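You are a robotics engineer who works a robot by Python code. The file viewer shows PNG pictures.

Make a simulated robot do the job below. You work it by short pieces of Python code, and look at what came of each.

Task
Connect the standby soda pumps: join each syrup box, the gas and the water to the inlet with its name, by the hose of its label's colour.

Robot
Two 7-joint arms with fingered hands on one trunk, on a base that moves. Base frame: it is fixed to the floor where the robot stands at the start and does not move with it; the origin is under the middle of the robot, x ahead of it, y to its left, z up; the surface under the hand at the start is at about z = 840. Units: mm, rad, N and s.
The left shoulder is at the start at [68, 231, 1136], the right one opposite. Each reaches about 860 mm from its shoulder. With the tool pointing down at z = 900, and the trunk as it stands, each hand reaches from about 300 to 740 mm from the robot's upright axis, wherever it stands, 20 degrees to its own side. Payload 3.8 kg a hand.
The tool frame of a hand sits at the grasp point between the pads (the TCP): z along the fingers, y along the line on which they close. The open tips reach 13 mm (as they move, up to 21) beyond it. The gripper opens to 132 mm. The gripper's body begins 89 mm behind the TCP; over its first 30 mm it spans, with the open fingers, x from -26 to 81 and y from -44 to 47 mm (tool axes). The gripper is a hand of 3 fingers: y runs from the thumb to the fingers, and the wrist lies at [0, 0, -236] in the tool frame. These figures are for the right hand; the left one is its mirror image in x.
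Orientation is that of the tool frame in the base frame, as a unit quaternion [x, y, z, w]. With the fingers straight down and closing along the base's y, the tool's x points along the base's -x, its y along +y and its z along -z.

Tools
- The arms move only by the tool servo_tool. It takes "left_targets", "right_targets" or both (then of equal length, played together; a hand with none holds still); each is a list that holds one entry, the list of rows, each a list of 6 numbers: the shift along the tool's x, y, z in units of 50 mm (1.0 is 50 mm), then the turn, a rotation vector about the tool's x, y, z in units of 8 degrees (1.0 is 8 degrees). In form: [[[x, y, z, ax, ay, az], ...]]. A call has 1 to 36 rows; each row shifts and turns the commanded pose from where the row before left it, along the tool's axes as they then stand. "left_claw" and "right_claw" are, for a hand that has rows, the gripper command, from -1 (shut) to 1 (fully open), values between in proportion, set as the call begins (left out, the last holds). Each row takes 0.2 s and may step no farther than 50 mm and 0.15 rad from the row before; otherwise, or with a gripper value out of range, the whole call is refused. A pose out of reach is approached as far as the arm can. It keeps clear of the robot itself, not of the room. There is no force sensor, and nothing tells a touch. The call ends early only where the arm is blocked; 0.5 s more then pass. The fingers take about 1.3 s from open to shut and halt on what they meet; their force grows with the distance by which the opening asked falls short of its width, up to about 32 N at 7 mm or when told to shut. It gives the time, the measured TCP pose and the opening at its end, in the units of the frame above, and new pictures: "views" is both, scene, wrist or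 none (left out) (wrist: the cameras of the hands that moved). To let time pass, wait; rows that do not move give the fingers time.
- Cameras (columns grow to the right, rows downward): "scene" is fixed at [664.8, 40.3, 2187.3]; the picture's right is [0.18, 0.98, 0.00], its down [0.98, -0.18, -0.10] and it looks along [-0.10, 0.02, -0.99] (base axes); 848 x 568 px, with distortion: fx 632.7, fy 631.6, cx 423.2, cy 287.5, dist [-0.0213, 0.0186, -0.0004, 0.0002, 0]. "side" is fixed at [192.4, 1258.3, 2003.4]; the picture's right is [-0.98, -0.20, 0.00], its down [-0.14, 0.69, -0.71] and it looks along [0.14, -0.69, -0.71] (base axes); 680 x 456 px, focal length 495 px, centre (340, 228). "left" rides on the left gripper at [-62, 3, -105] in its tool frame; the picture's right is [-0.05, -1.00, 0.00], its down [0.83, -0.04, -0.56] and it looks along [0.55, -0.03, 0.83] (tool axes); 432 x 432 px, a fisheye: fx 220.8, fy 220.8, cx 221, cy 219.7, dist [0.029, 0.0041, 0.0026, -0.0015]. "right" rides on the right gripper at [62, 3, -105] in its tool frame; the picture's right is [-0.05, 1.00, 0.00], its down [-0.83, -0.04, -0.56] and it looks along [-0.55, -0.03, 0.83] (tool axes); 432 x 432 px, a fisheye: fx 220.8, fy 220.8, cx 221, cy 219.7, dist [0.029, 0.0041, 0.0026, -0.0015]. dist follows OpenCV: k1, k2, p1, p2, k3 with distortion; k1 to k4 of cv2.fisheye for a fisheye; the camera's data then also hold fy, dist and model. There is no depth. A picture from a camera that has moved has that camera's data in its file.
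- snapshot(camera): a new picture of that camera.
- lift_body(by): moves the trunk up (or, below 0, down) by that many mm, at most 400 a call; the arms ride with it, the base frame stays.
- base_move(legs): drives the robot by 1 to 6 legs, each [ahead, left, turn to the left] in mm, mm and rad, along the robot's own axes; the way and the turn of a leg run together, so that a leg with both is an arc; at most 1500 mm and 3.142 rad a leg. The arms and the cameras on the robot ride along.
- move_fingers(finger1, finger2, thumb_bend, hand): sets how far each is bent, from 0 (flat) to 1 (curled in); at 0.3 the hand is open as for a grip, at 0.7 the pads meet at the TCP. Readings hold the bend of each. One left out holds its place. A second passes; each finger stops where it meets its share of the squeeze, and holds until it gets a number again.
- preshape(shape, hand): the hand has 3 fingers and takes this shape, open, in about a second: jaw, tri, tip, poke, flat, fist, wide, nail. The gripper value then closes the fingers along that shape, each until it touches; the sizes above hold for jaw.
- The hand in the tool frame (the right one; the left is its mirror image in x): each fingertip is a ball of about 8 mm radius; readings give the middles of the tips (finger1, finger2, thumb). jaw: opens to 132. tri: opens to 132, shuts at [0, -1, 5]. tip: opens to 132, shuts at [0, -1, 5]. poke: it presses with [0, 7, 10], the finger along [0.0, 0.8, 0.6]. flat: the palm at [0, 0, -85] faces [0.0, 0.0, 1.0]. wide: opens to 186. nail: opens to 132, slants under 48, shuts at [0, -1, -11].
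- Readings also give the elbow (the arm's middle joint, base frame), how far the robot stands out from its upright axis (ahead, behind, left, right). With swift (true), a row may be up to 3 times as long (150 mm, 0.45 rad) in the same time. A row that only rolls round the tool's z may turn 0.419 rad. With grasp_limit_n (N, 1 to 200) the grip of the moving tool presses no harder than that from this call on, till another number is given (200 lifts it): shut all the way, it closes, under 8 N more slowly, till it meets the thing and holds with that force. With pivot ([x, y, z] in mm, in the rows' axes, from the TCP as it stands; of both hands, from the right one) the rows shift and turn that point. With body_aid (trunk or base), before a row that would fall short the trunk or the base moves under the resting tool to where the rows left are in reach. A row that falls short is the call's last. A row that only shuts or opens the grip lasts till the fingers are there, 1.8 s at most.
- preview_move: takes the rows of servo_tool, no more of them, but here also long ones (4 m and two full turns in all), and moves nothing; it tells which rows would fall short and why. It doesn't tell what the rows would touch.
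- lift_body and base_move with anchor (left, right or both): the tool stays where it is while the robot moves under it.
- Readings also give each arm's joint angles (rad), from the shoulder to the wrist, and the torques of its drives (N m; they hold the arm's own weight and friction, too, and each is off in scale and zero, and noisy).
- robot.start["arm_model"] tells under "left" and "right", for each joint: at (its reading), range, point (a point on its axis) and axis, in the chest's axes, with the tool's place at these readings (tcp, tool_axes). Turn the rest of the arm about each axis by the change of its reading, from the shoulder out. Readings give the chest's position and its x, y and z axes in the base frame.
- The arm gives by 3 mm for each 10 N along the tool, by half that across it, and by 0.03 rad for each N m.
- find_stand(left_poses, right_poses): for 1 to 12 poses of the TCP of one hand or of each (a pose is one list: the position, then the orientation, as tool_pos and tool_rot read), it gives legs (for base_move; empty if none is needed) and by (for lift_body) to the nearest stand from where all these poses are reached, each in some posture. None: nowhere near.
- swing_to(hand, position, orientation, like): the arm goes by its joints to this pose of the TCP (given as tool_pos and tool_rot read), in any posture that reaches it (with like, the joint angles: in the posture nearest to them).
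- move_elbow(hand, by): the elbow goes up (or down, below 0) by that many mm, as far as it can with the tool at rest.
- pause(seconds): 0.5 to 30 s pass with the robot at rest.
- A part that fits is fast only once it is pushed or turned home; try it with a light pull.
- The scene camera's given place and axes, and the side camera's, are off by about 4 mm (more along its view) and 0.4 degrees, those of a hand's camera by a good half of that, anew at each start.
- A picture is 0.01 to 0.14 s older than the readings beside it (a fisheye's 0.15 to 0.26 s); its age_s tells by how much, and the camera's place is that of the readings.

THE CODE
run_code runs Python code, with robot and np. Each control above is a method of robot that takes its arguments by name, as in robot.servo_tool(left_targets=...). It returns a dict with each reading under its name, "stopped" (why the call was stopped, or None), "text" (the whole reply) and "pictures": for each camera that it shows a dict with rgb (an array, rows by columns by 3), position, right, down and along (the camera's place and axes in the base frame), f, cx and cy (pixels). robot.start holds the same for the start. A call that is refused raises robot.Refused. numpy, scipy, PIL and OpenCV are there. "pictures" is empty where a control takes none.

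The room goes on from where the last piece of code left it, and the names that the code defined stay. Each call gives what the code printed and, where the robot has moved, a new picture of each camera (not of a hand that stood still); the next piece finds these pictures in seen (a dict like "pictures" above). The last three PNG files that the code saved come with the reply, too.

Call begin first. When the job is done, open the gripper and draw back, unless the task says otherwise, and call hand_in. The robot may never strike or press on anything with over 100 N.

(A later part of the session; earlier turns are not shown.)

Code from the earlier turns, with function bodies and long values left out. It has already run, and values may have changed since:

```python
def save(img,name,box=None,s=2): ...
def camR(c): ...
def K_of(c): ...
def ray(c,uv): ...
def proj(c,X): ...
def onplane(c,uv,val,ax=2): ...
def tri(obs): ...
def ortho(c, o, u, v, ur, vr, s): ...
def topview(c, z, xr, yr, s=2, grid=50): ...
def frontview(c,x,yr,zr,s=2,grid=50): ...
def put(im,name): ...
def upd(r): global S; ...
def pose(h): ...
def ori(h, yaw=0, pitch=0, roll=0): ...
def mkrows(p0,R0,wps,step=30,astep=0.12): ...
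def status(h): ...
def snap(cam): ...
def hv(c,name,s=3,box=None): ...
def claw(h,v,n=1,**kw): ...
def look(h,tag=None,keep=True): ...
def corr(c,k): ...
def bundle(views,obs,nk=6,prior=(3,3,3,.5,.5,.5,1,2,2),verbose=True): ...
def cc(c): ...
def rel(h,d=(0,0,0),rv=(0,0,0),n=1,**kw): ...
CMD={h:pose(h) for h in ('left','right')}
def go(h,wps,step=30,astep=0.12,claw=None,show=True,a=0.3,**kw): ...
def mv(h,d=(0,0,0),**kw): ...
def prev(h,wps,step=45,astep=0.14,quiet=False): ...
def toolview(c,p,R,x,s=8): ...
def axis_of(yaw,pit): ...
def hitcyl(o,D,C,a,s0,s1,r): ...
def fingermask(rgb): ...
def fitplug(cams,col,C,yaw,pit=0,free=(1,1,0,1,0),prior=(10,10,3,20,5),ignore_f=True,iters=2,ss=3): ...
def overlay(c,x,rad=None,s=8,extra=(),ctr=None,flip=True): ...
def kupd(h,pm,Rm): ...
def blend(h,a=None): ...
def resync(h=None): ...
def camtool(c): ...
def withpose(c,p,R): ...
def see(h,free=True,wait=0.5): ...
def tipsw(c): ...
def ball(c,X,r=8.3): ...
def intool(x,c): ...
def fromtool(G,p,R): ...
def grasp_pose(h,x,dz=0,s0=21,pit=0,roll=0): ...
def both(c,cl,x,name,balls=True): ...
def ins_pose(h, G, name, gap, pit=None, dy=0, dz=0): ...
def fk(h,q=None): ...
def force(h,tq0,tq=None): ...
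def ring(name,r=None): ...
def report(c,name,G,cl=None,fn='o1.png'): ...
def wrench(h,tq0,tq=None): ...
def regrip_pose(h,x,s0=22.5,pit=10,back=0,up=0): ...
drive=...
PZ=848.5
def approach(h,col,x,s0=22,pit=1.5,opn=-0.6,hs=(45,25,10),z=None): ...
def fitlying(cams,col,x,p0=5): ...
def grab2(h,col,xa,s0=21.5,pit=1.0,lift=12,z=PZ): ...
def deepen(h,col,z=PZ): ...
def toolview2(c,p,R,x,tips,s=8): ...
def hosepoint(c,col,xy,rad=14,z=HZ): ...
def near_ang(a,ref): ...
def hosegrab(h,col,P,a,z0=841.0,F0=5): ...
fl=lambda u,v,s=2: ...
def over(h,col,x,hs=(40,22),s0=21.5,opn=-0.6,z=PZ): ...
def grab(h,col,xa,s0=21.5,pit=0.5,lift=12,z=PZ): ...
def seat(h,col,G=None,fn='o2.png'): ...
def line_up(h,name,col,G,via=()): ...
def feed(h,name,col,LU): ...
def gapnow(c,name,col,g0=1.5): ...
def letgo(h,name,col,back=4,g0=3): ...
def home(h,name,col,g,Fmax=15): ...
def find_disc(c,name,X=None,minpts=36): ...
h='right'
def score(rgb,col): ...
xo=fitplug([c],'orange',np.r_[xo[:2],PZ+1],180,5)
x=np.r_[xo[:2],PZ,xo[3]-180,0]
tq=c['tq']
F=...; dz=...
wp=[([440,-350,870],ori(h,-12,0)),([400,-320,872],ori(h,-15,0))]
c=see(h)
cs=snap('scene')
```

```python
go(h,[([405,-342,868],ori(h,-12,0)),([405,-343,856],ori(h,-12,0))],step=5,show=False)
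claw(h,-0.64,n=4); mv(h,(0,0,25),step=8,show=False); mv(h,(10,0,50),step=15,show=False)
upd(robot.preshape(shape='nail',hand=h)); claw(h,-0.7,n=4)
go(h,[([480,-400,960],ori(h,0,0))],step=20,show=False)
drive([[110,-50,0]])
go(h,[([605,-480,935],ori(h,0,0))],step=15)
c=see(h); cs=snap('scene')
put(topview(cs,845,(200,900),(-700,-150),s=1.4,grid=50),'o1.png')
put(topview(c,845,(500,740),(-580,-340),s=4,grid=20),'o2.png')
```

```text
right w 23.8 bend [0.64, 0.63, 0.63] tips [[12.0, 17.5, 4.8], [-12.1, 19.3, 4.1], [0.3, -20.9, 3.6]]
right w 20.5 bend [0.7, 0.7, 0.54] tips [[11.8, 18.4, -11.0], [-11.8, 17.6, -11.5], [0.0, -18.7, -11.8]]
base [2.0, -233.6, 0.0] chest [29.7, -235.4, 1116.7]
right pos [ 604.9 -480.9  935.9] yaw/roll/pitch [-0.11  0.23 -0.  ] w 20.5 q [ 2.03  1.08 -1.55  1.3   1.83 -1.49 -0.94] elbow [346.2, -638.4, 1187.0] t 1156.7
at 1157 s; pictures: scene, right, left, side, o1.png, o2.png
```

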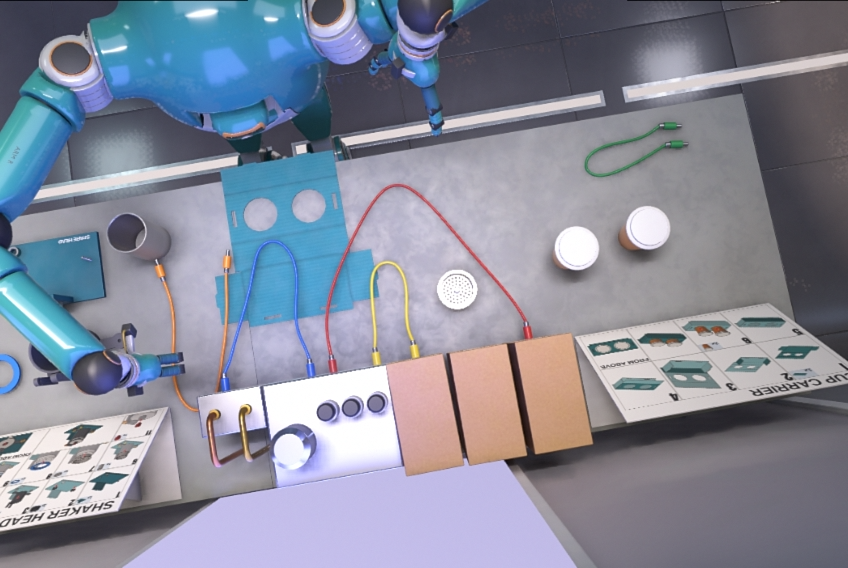

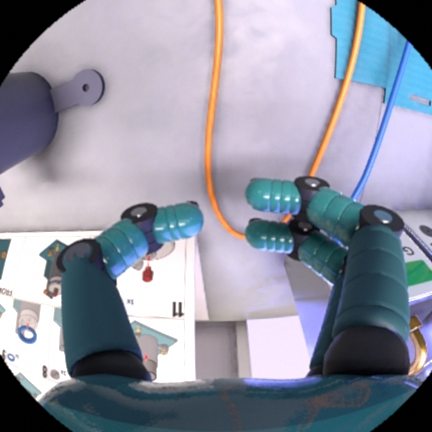

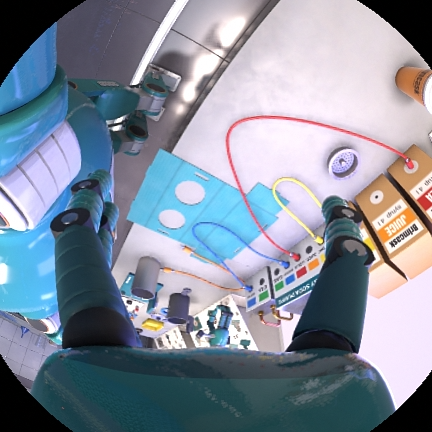

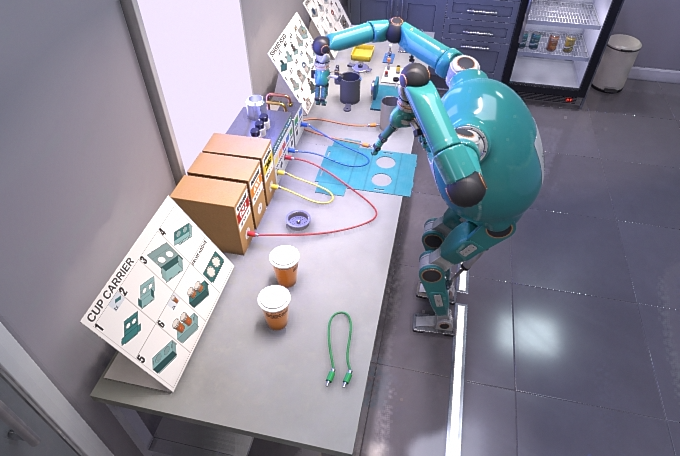

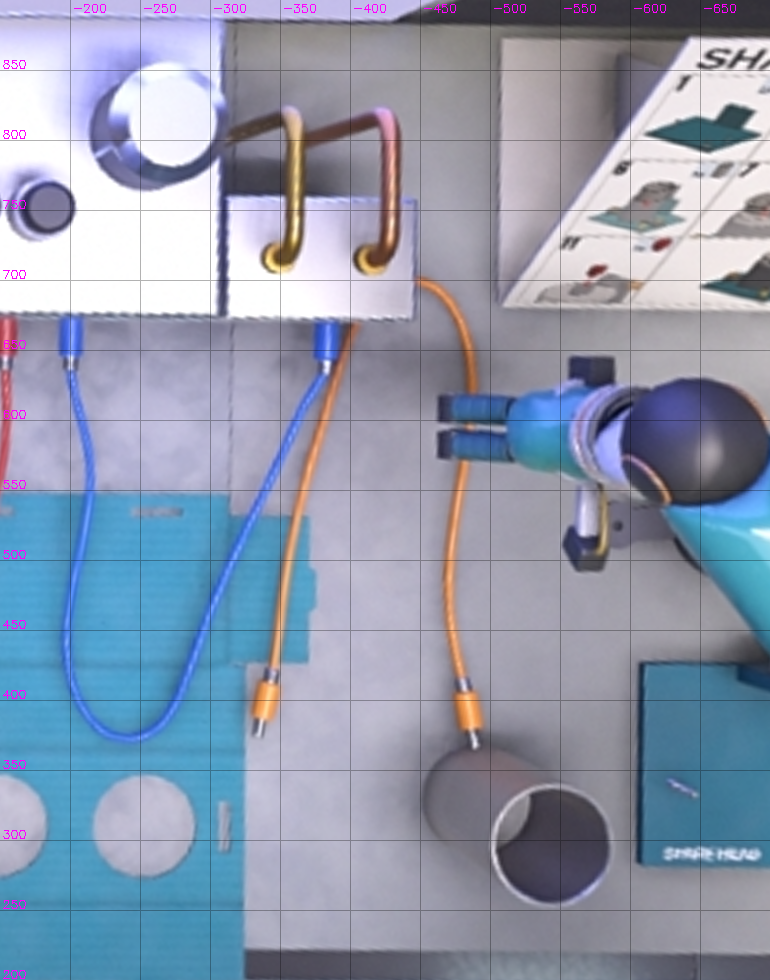

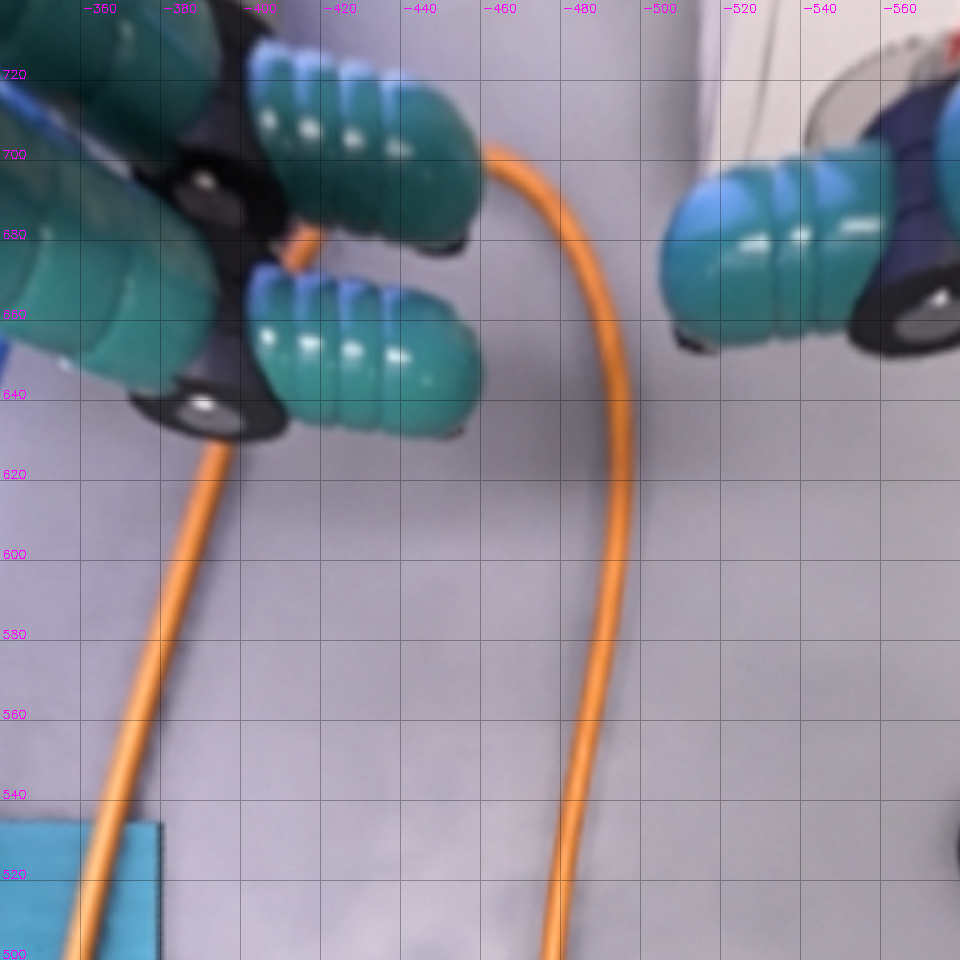

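```python
P,a=hosegrab(h,'orange',[565,-486],-10)
claw(h,-1,n=2,grasp_limit_n=8)
p,R=CMD[h]
go(h,[(p+[18,-2,25],R),(p+[15,20,30],ori(h,a-20,0))],step=5,astep=0.05)
c=see(h); cs=snap('scene')
put(topview(cs,845,(200,900),(-700,-150),s=1.4,grid=50),'o1.png')
```

```text
hose [ 564.73 -487.43  844.  ] -10.76912460829891
0 F [0.02 0.22 0.29] z 841.4
-2 F [ 0.28  0.03 -0.58] z 839.3
-3.5 F [ 0.2   0.05 -1.2 ] z 837.5
-5 F [ 0.39  0.09 -2.7 ] z 837.2
right w 0.0 bend [0.75, 0.75, 0.87] tips [[12.6, 5.3, -10.5], [-11.4, 5.0, -9.6], [-0.6, -12.0, -10.5]]
w 0.0 [[ 12.3   6.  -10. ]
 [-11.7   6.4 -10.2]
 [ -0.6 -12.  -10.5]]
right w 0.0 bend [0.75, 0.75, 0.86] tips [[12.3, 6.4, -8.8], [-11.8, 5.3, -9.8], [0.0, -10.3, -10.4]]
right pos [ 580.6 -465.3  890.6] yaw/roll/pitch [-30.63  -0.03  -0.11] w 0.0 q [ 1.97  1.1  -1.58  1.45  1.79 -1.39 -0.29] elbow [346.3, -643.6, 1176.1] t 1172.6
at 1173 s; pictures: scene, right, side, o2.png, o1.png
```

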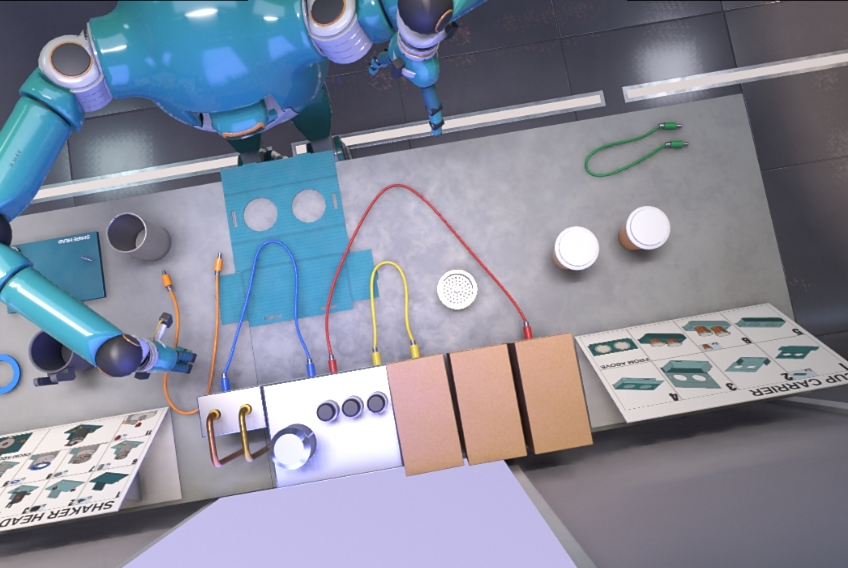

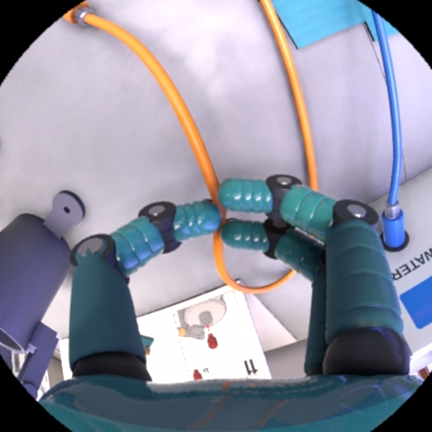

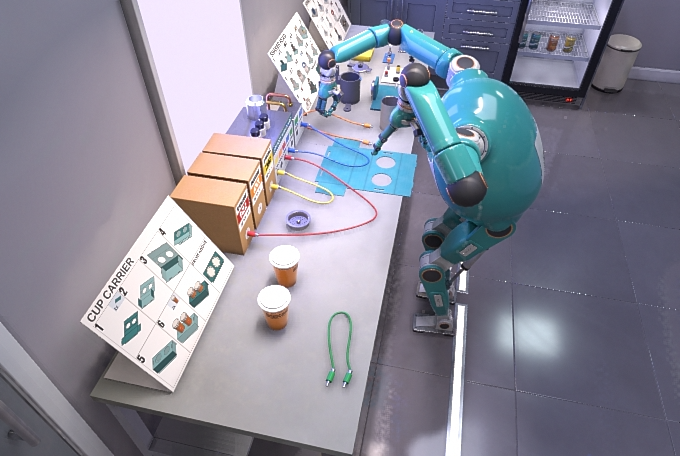

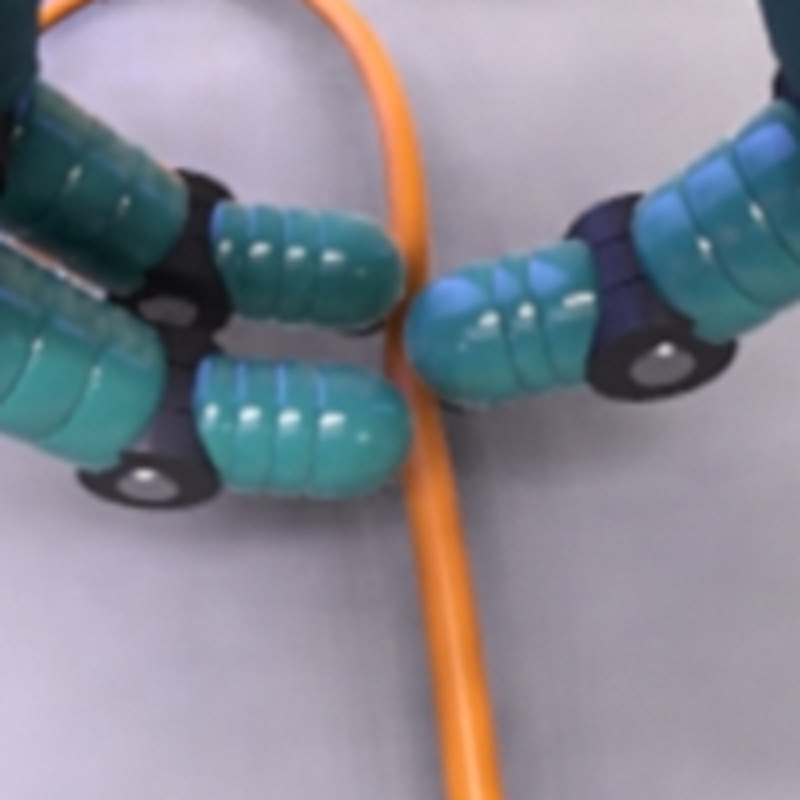

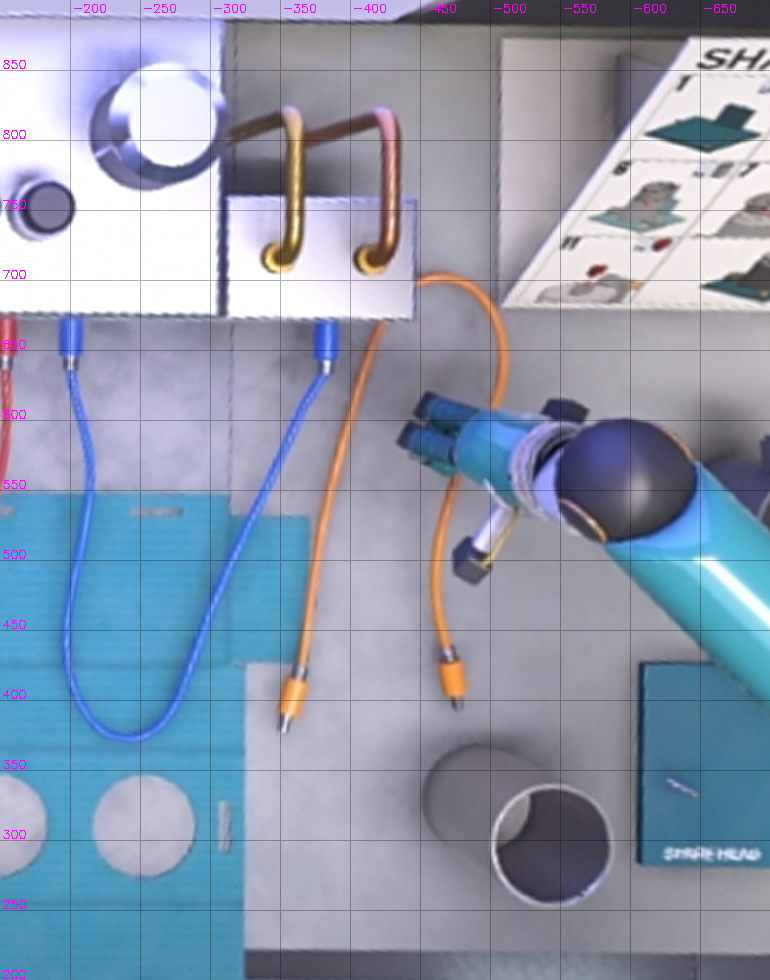

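```python
R=ori(h,-20,0)
wp=[([560,-450,960],R),([520,-420,1030],R),([470,-405,1035],R)]
if prev(h,wp): go(h,wp,step=7,astep=0.05)
c=see(h,wait=1); cs=snap('scene')
put(topview(cs,845,(200,900),(-700,-150),s=1.4,grid=50),'o1.png')
cl=snap('left'); save(cl['rgb'],'o2.png',box=(110,220,330,380),s=5)
```

```text
6 rows: every row is in reach
right pos [ 471.2 -405.6 1035.5] yaw/roll/pitch [-20.15  -0.21   0.15] w 0.0 q [ 2.26  1.22 -1.48  1.83  1.98 -1.6  -0.13] elbow [305.1, -654.2, 1252.3] t 1180.0
at 1181 s; pictures: scene, right, side, o1.png, o2.png
```

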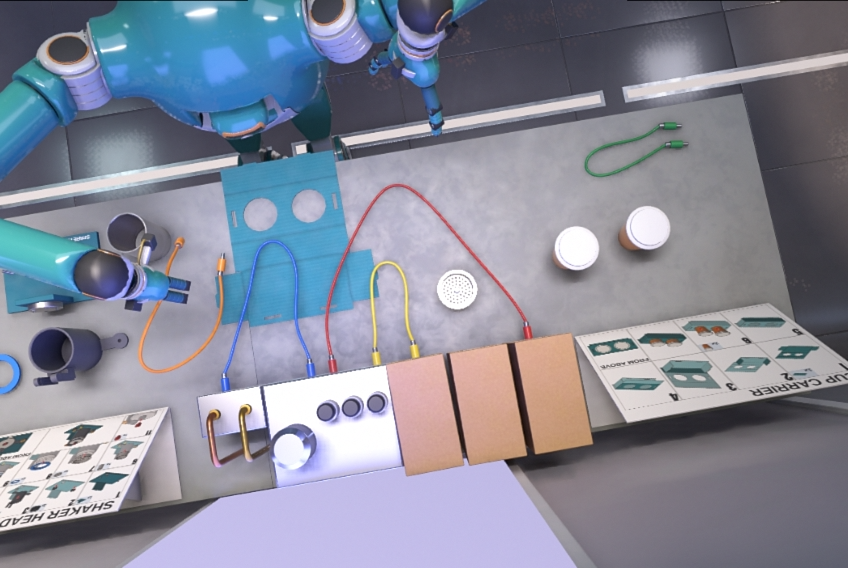

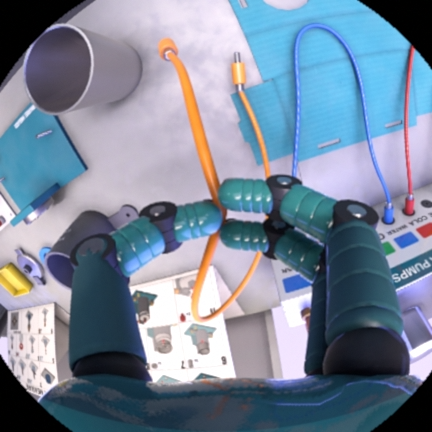

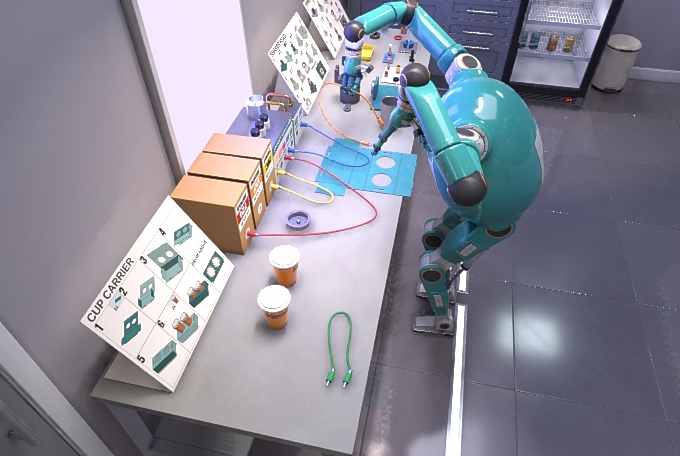

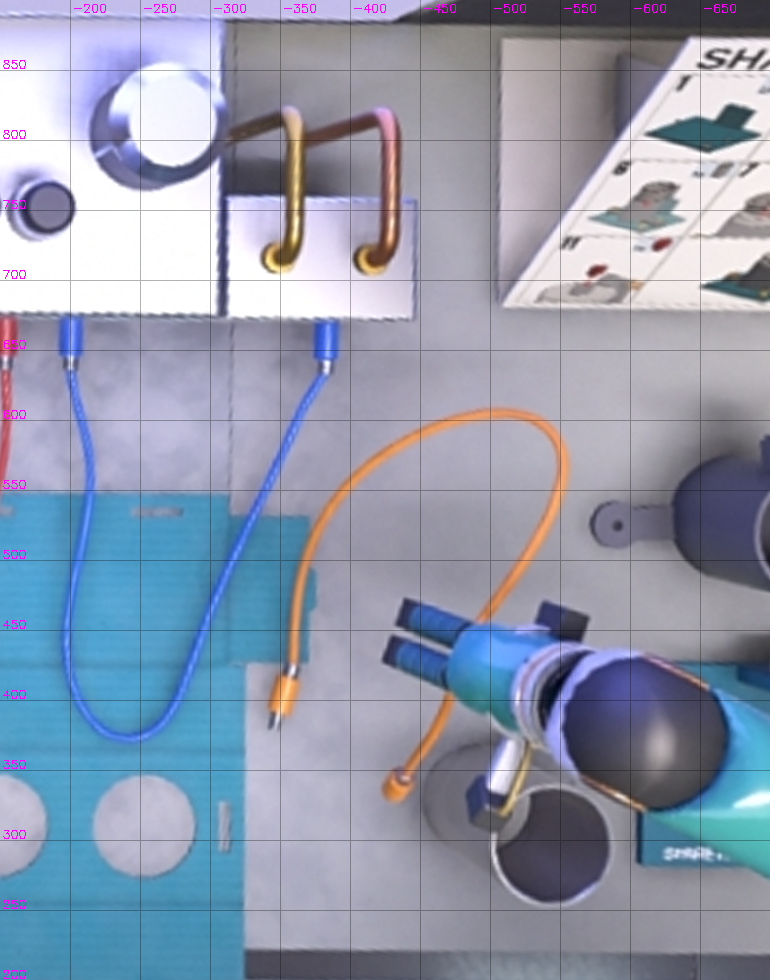

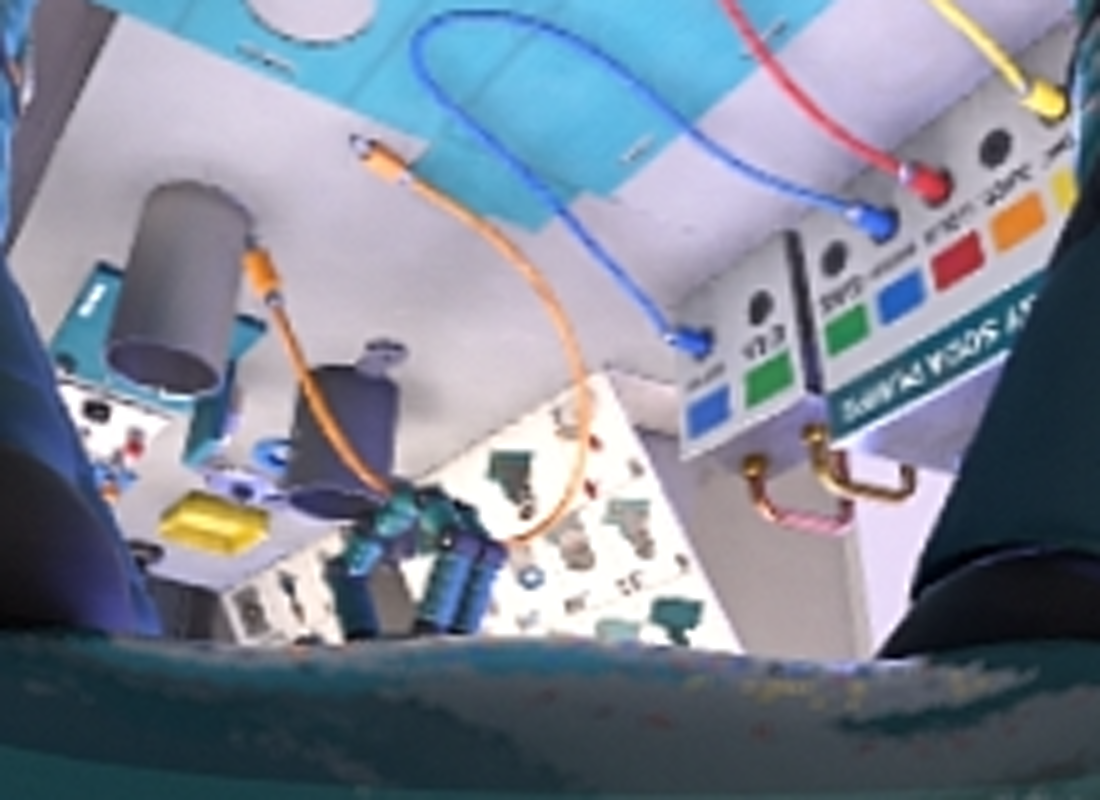

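```python
wp=[([465,-398,990],R),([462,-400,930],R),([462,-408,880],ori(h,-18,0))]
if prev(h,wp): go(h,wp,step=6,astep=0.05)
c=see(h,wait=1); cs=snap('scene')
put(topview(cs,845,(200,900),(-700,-150),s=1.4,grid=50),'o1.png')
```

```text
6 rows: every row is in reach
right pos [ 459.9 -406.8  878.1] yaw/roll/pitch [-18.06  -0.13  -0.1 ] w 0.0 q [ 2.01  1.19 -1.62  1.98  1.72 -1.3  -0.07] elbow [327.7, -664.6, 1192.3] t 1187.2
at 1188 s; pictures: scene, right, side, o1.png
```

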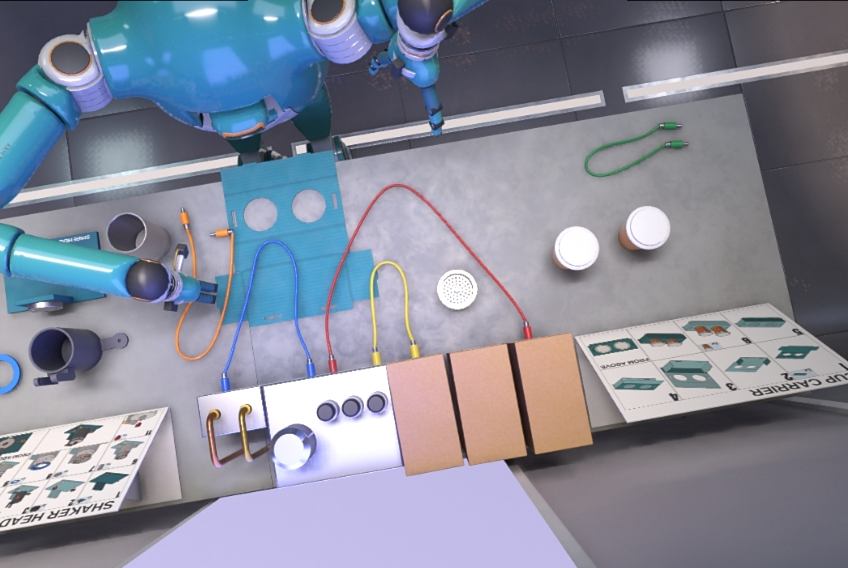

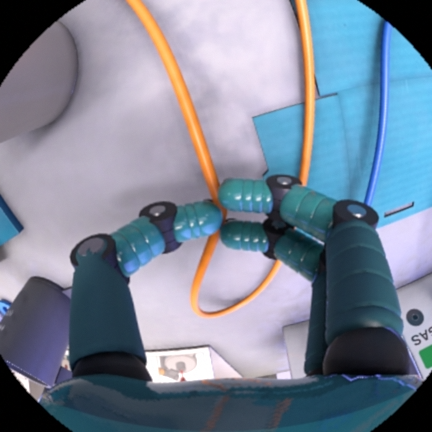

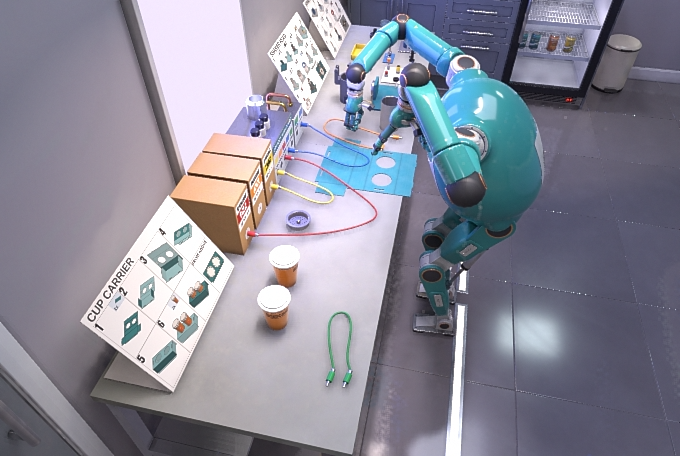

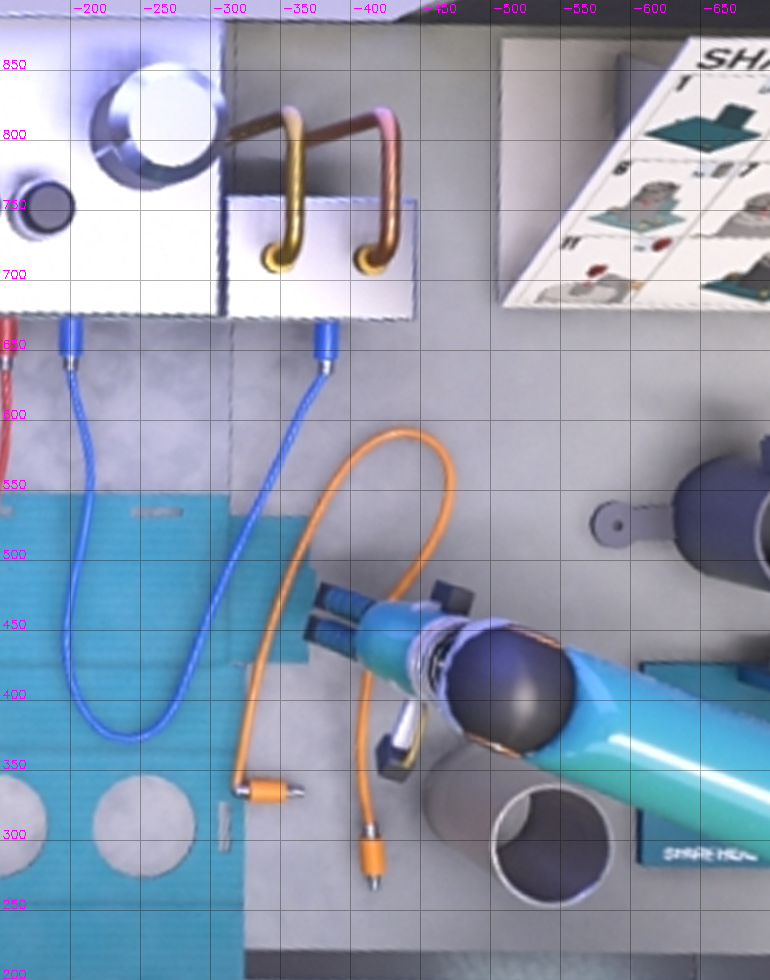

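```python
go(h,[([462,-415,843],ori(h,-10,0))],step=5,astep=0.04,show=False)
claw(h,-0.66,n=4); mv(h,(0,0,20),step=6,show=False); mv(h,(0,0,60),step=15,show=False)
go(h,[([520,-420,990],ori(h,-60,0))],step=20)
c=see(h); cs=snap('scene')
put(topview(cs,845,(200,700),(-600,-250),s=2,grid=50),'o1.png')
put(topview(c,845,(200,700),(-600,-250),s=2,grid=50),'o2.png')
```

```text
right w 22.1 bend [0.69, 0.69, 0.52] tips [[11.6, 18.3, -11.2], [-11.7, 18.1, -11.0], [0.0, -21.4, -12.1]]
right pos [ 520.2 -418.6  989.5] yaw/roll/pitch [-60.1   -0.11  -0.2 ] w 22.1 q [ 2.19  1.16 -1.59  1.68  1.92 -1.5   0.42] elbow [322.6, -645.1, 1237.2] t 1196.3
at 1197 s; pictures: scene, right, side, o1.png, o2.png
```

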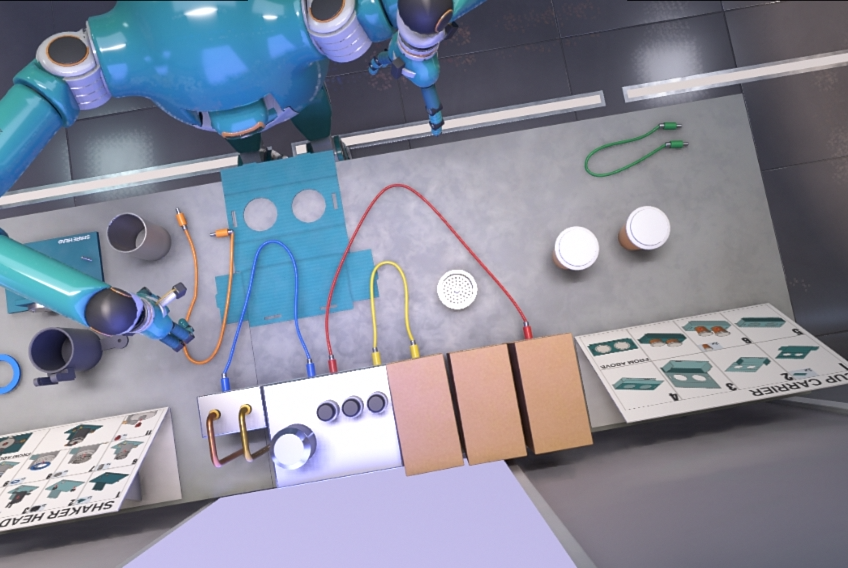

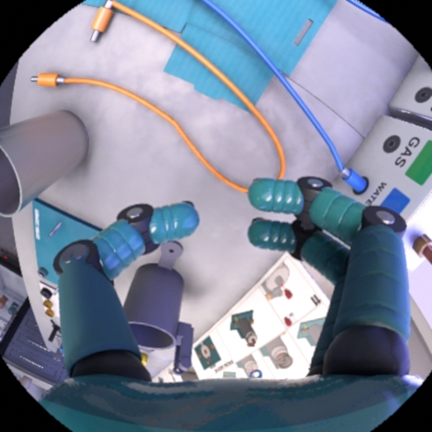

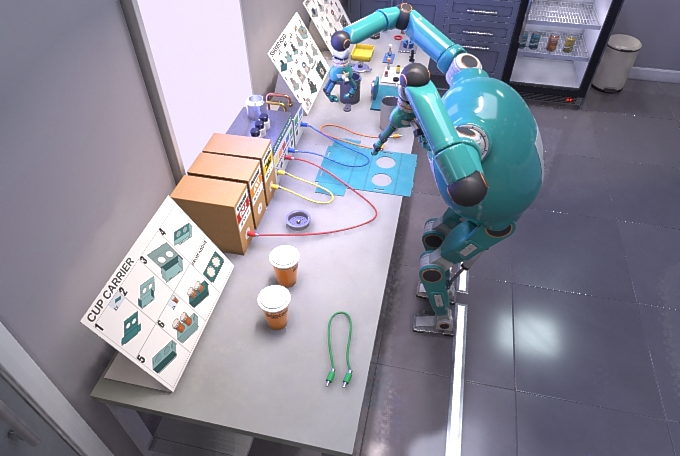

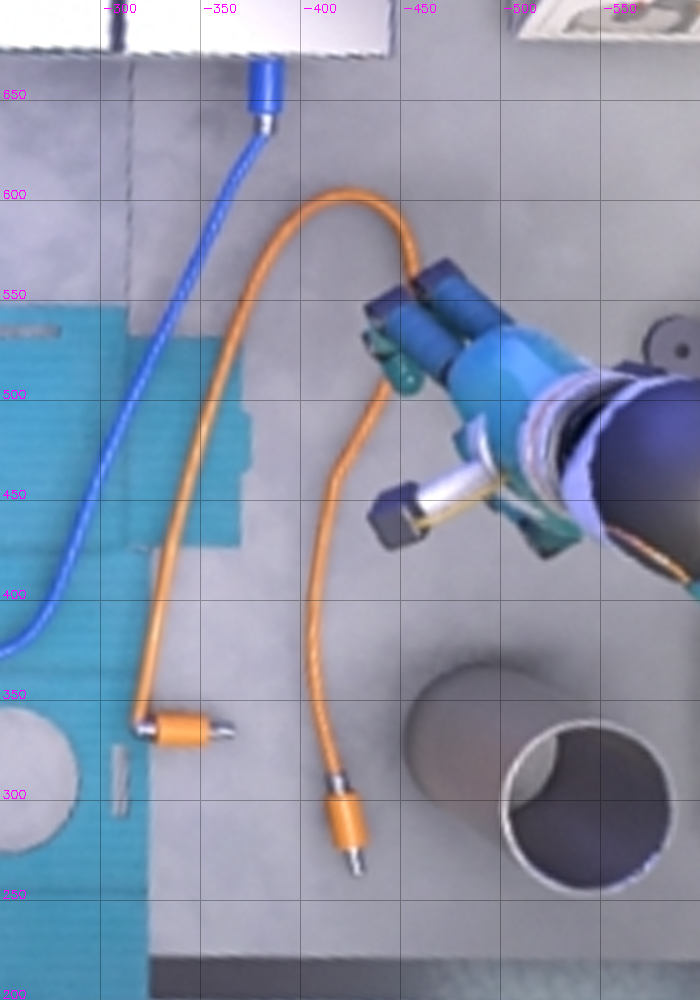

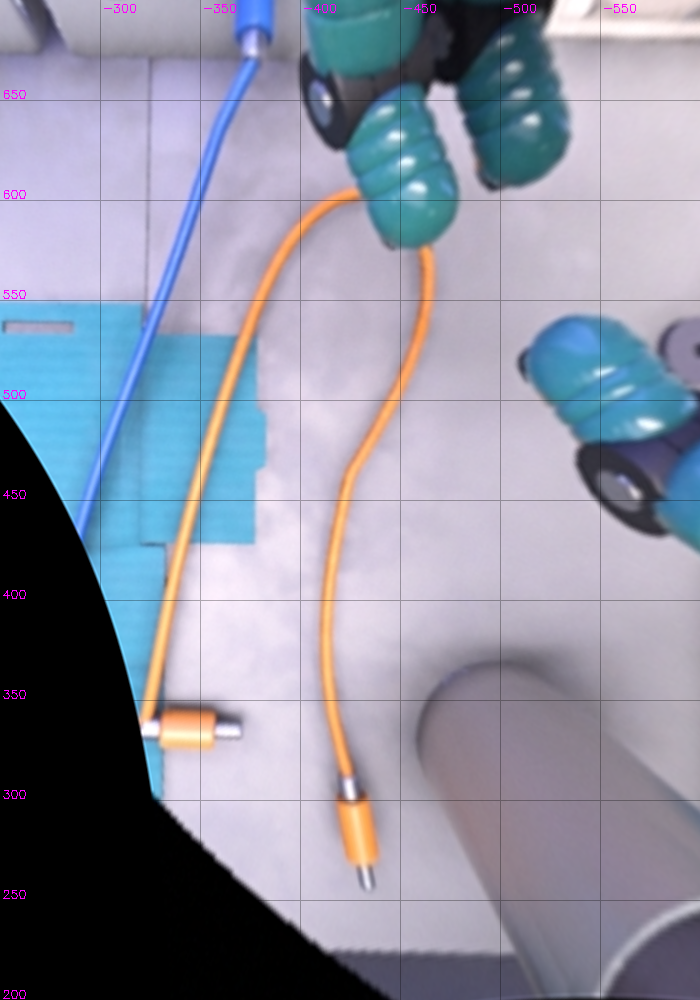

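```python
go(h,[([595,-440,920],ori(h,-100,0))],step=15,claw=-0.7,show=False)
P,a=hosegrab(h,'orange',[601,-440],-100)
claw(h,-1,n=2,grasp_limit_n=8); status(h)
```

```text
hose [ 602.18 -440.38  844.  ] -107.97281598540462
0 F [0.23 0.06 0.16] z 841.1
-2 F [0.15 0.14 0.32] z 839.7
-3.5 F [0.12 0.06 0.18] z 836.8
-5 F [-0.95  0.46 -1.8 ] z 836.4
-6.5 F [ 0.06  0.52 -5.33] z 836.7
right w 0.3 bend [0.76, 0.76, 0.88] tips [[12.4, 5.7, -11.6], [-12.4, 5.0, -11.1], [0.6, -11.2, -12.1]]
w 0.3 [[ 12.7   5.2  -9.5]
 [-11.6   4.7  -9.8]
 [ -0.2 -10.8 -10.8]]
right w 0.3 bend [0.76, 0.76, 0.87] tips [[12.7, 5.2, -9.5], [-11.6, 4.7, -9.8], [-0.2, -10.8, -10.8]]
right pos [ 602.3 -441.   857.5] yaw/roll/pitch [-107.98    0.07   -0.09] w 0.3 q [ 1.99  0.96 -1.71  1.31  1.84 -1.29  1.02] elbow [364.3, -607.8, 1169.4] t 1212.1
at 1212 s; pictures: scene, right, side, o2.png
```

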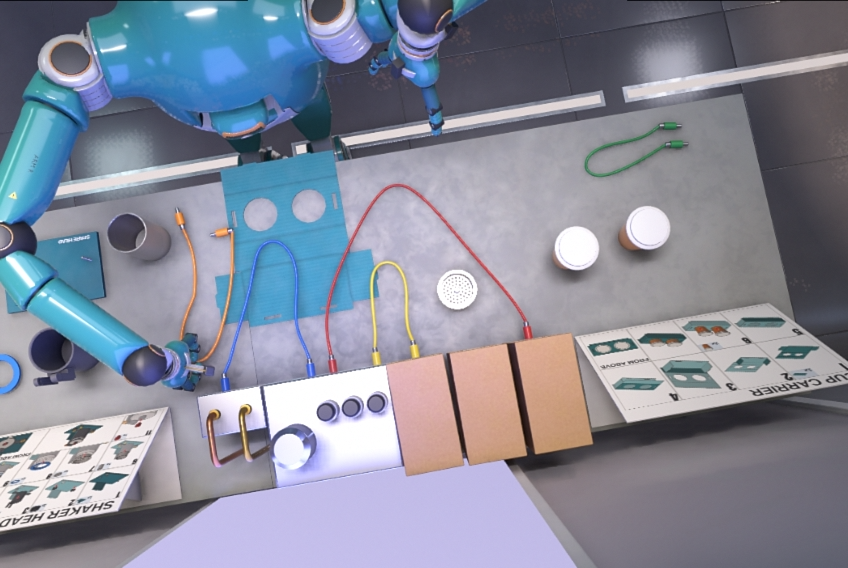

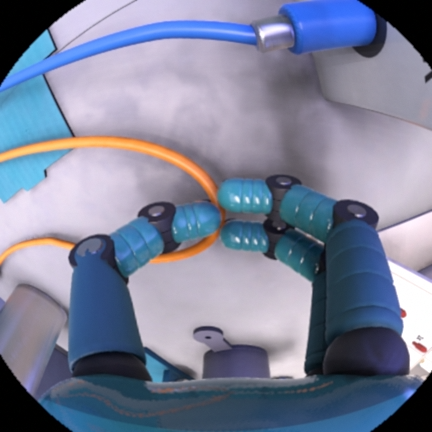

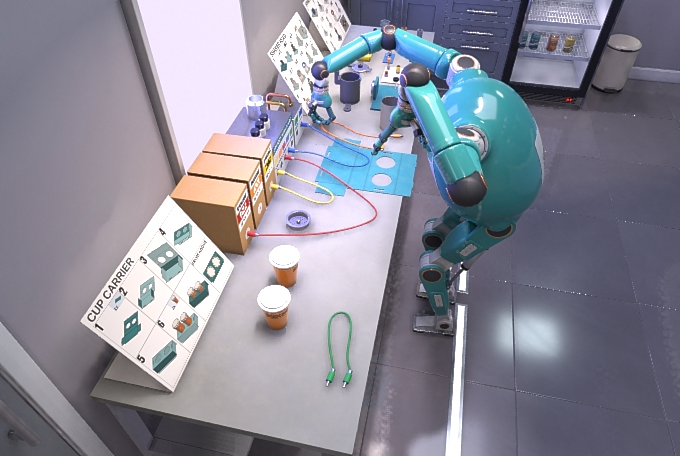

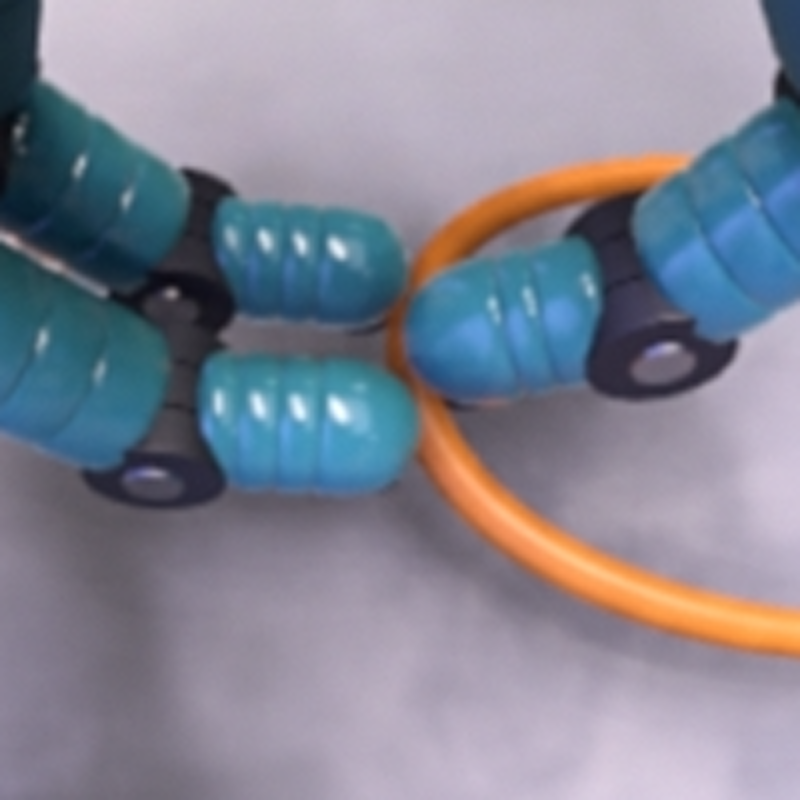

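```python
R=ori(h,-100,0)
wp=[([565,-415,960],R),([500,-390,1080],R),([440,-380,1170],R),([440,-380,1228],R)]
if prev(h,wp): go(h,wp,step=9)
c=see(h,wait=1.5); print(c['tips'])
cl=snap('left'); save(cl['rgb'],'o2.png',box=(110,220,330,380),s=5)
```

```text
12 rows: every row is in reach
right pos [ 439.2 -380.4 1228.3] yaw/roll/pitch [-99.82   0.01   0.16] w 0.3 q [ 2.65  1.09 -1.49  1.46  2.24 -1.94  1.21] elbow [279.0, -601.1, 1342.0] t 1223.2
[[ 12.7   5.2  -9.5]
 [-11.6   4.7  -9.8]
 [ -0.2 -10.8 -10.8]]
at 1226 s; pictures: scene, right, side, o2.png
```

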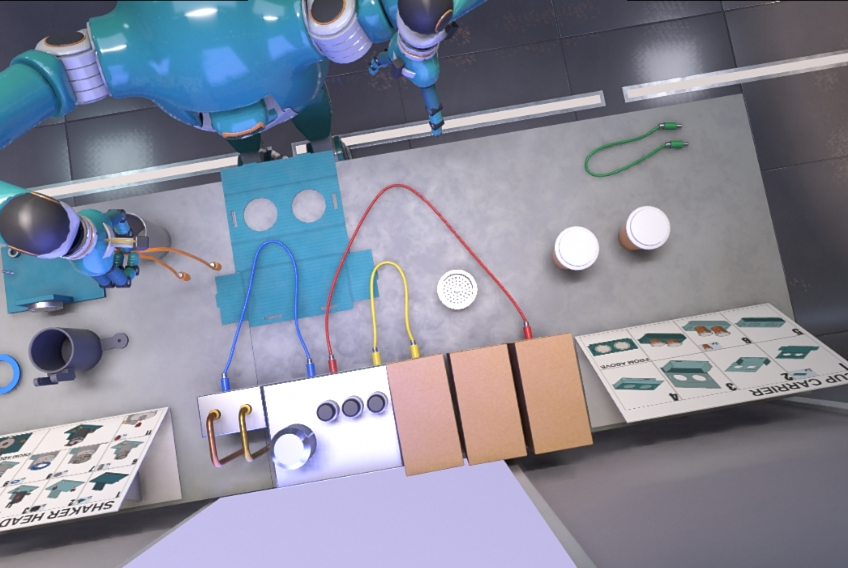

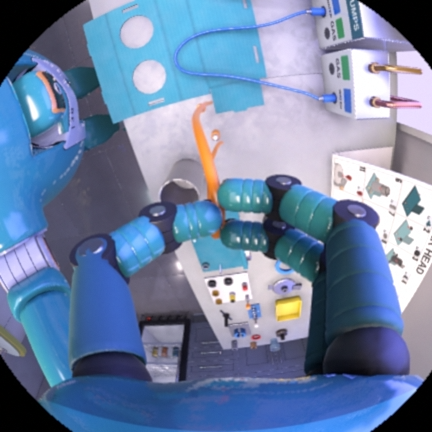

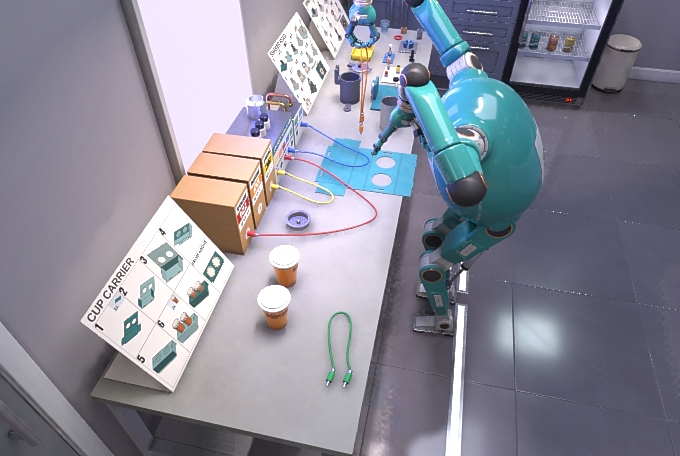

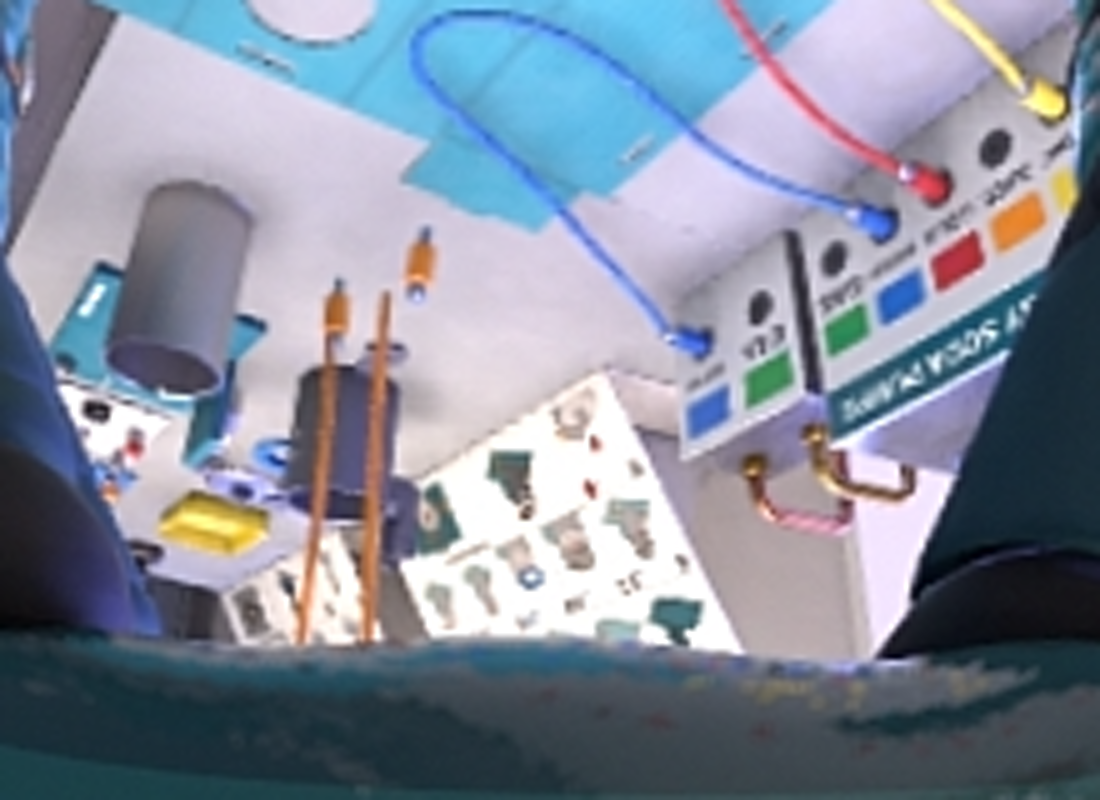

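```python
wp=[([430,-365,1228],ori(h,0,0)),([420,-360,1228],ori(h,90,0,-15))]
if prev(h,wp):
    go(h,wp,step=8,astep=0.07)
    drive([[-40,380,0]]); status(h)
c=see(h,wait=2); print(c['tips']); cs=snap('scene'); cd=snap('side')
put(topview(cs,860,(200,700),(-250,300),s=1.8,grid=50),'o1.png')
```

```text
25 rows: every row is in reach
right pos [ 419.6 -359.1 1227.1] yaw/roll/pitch [ 90.18 -15.36  -0.11] w 0.3 q [ 2.56  1.13 -1.2   1.75  2.04 -1.9  -1.86] elbow [283.9, -617.4, 1325.7] t 1241.5
base [-40.1, 137.6, -0.008] chest [-7.5, 135.2, 1109.2]
right pos [ 380.1   12.3 1227.3] yaw/roll/pitch [ 89.92 -15.29   0.01] w 0.3 q [ 2.56  1.13 -1.2   1.75  2.04 -1.9  -1.86] elbow [245.7, -245.0, 1324.4] t 1247.1
[[ 12.7   5.2  -9.5]
 [-11.6   4.7  -9.8]
 [ -0.3  -8.3 -11.7]]
at 1250 s; pictures: scene, right, left, side, o1.png
```

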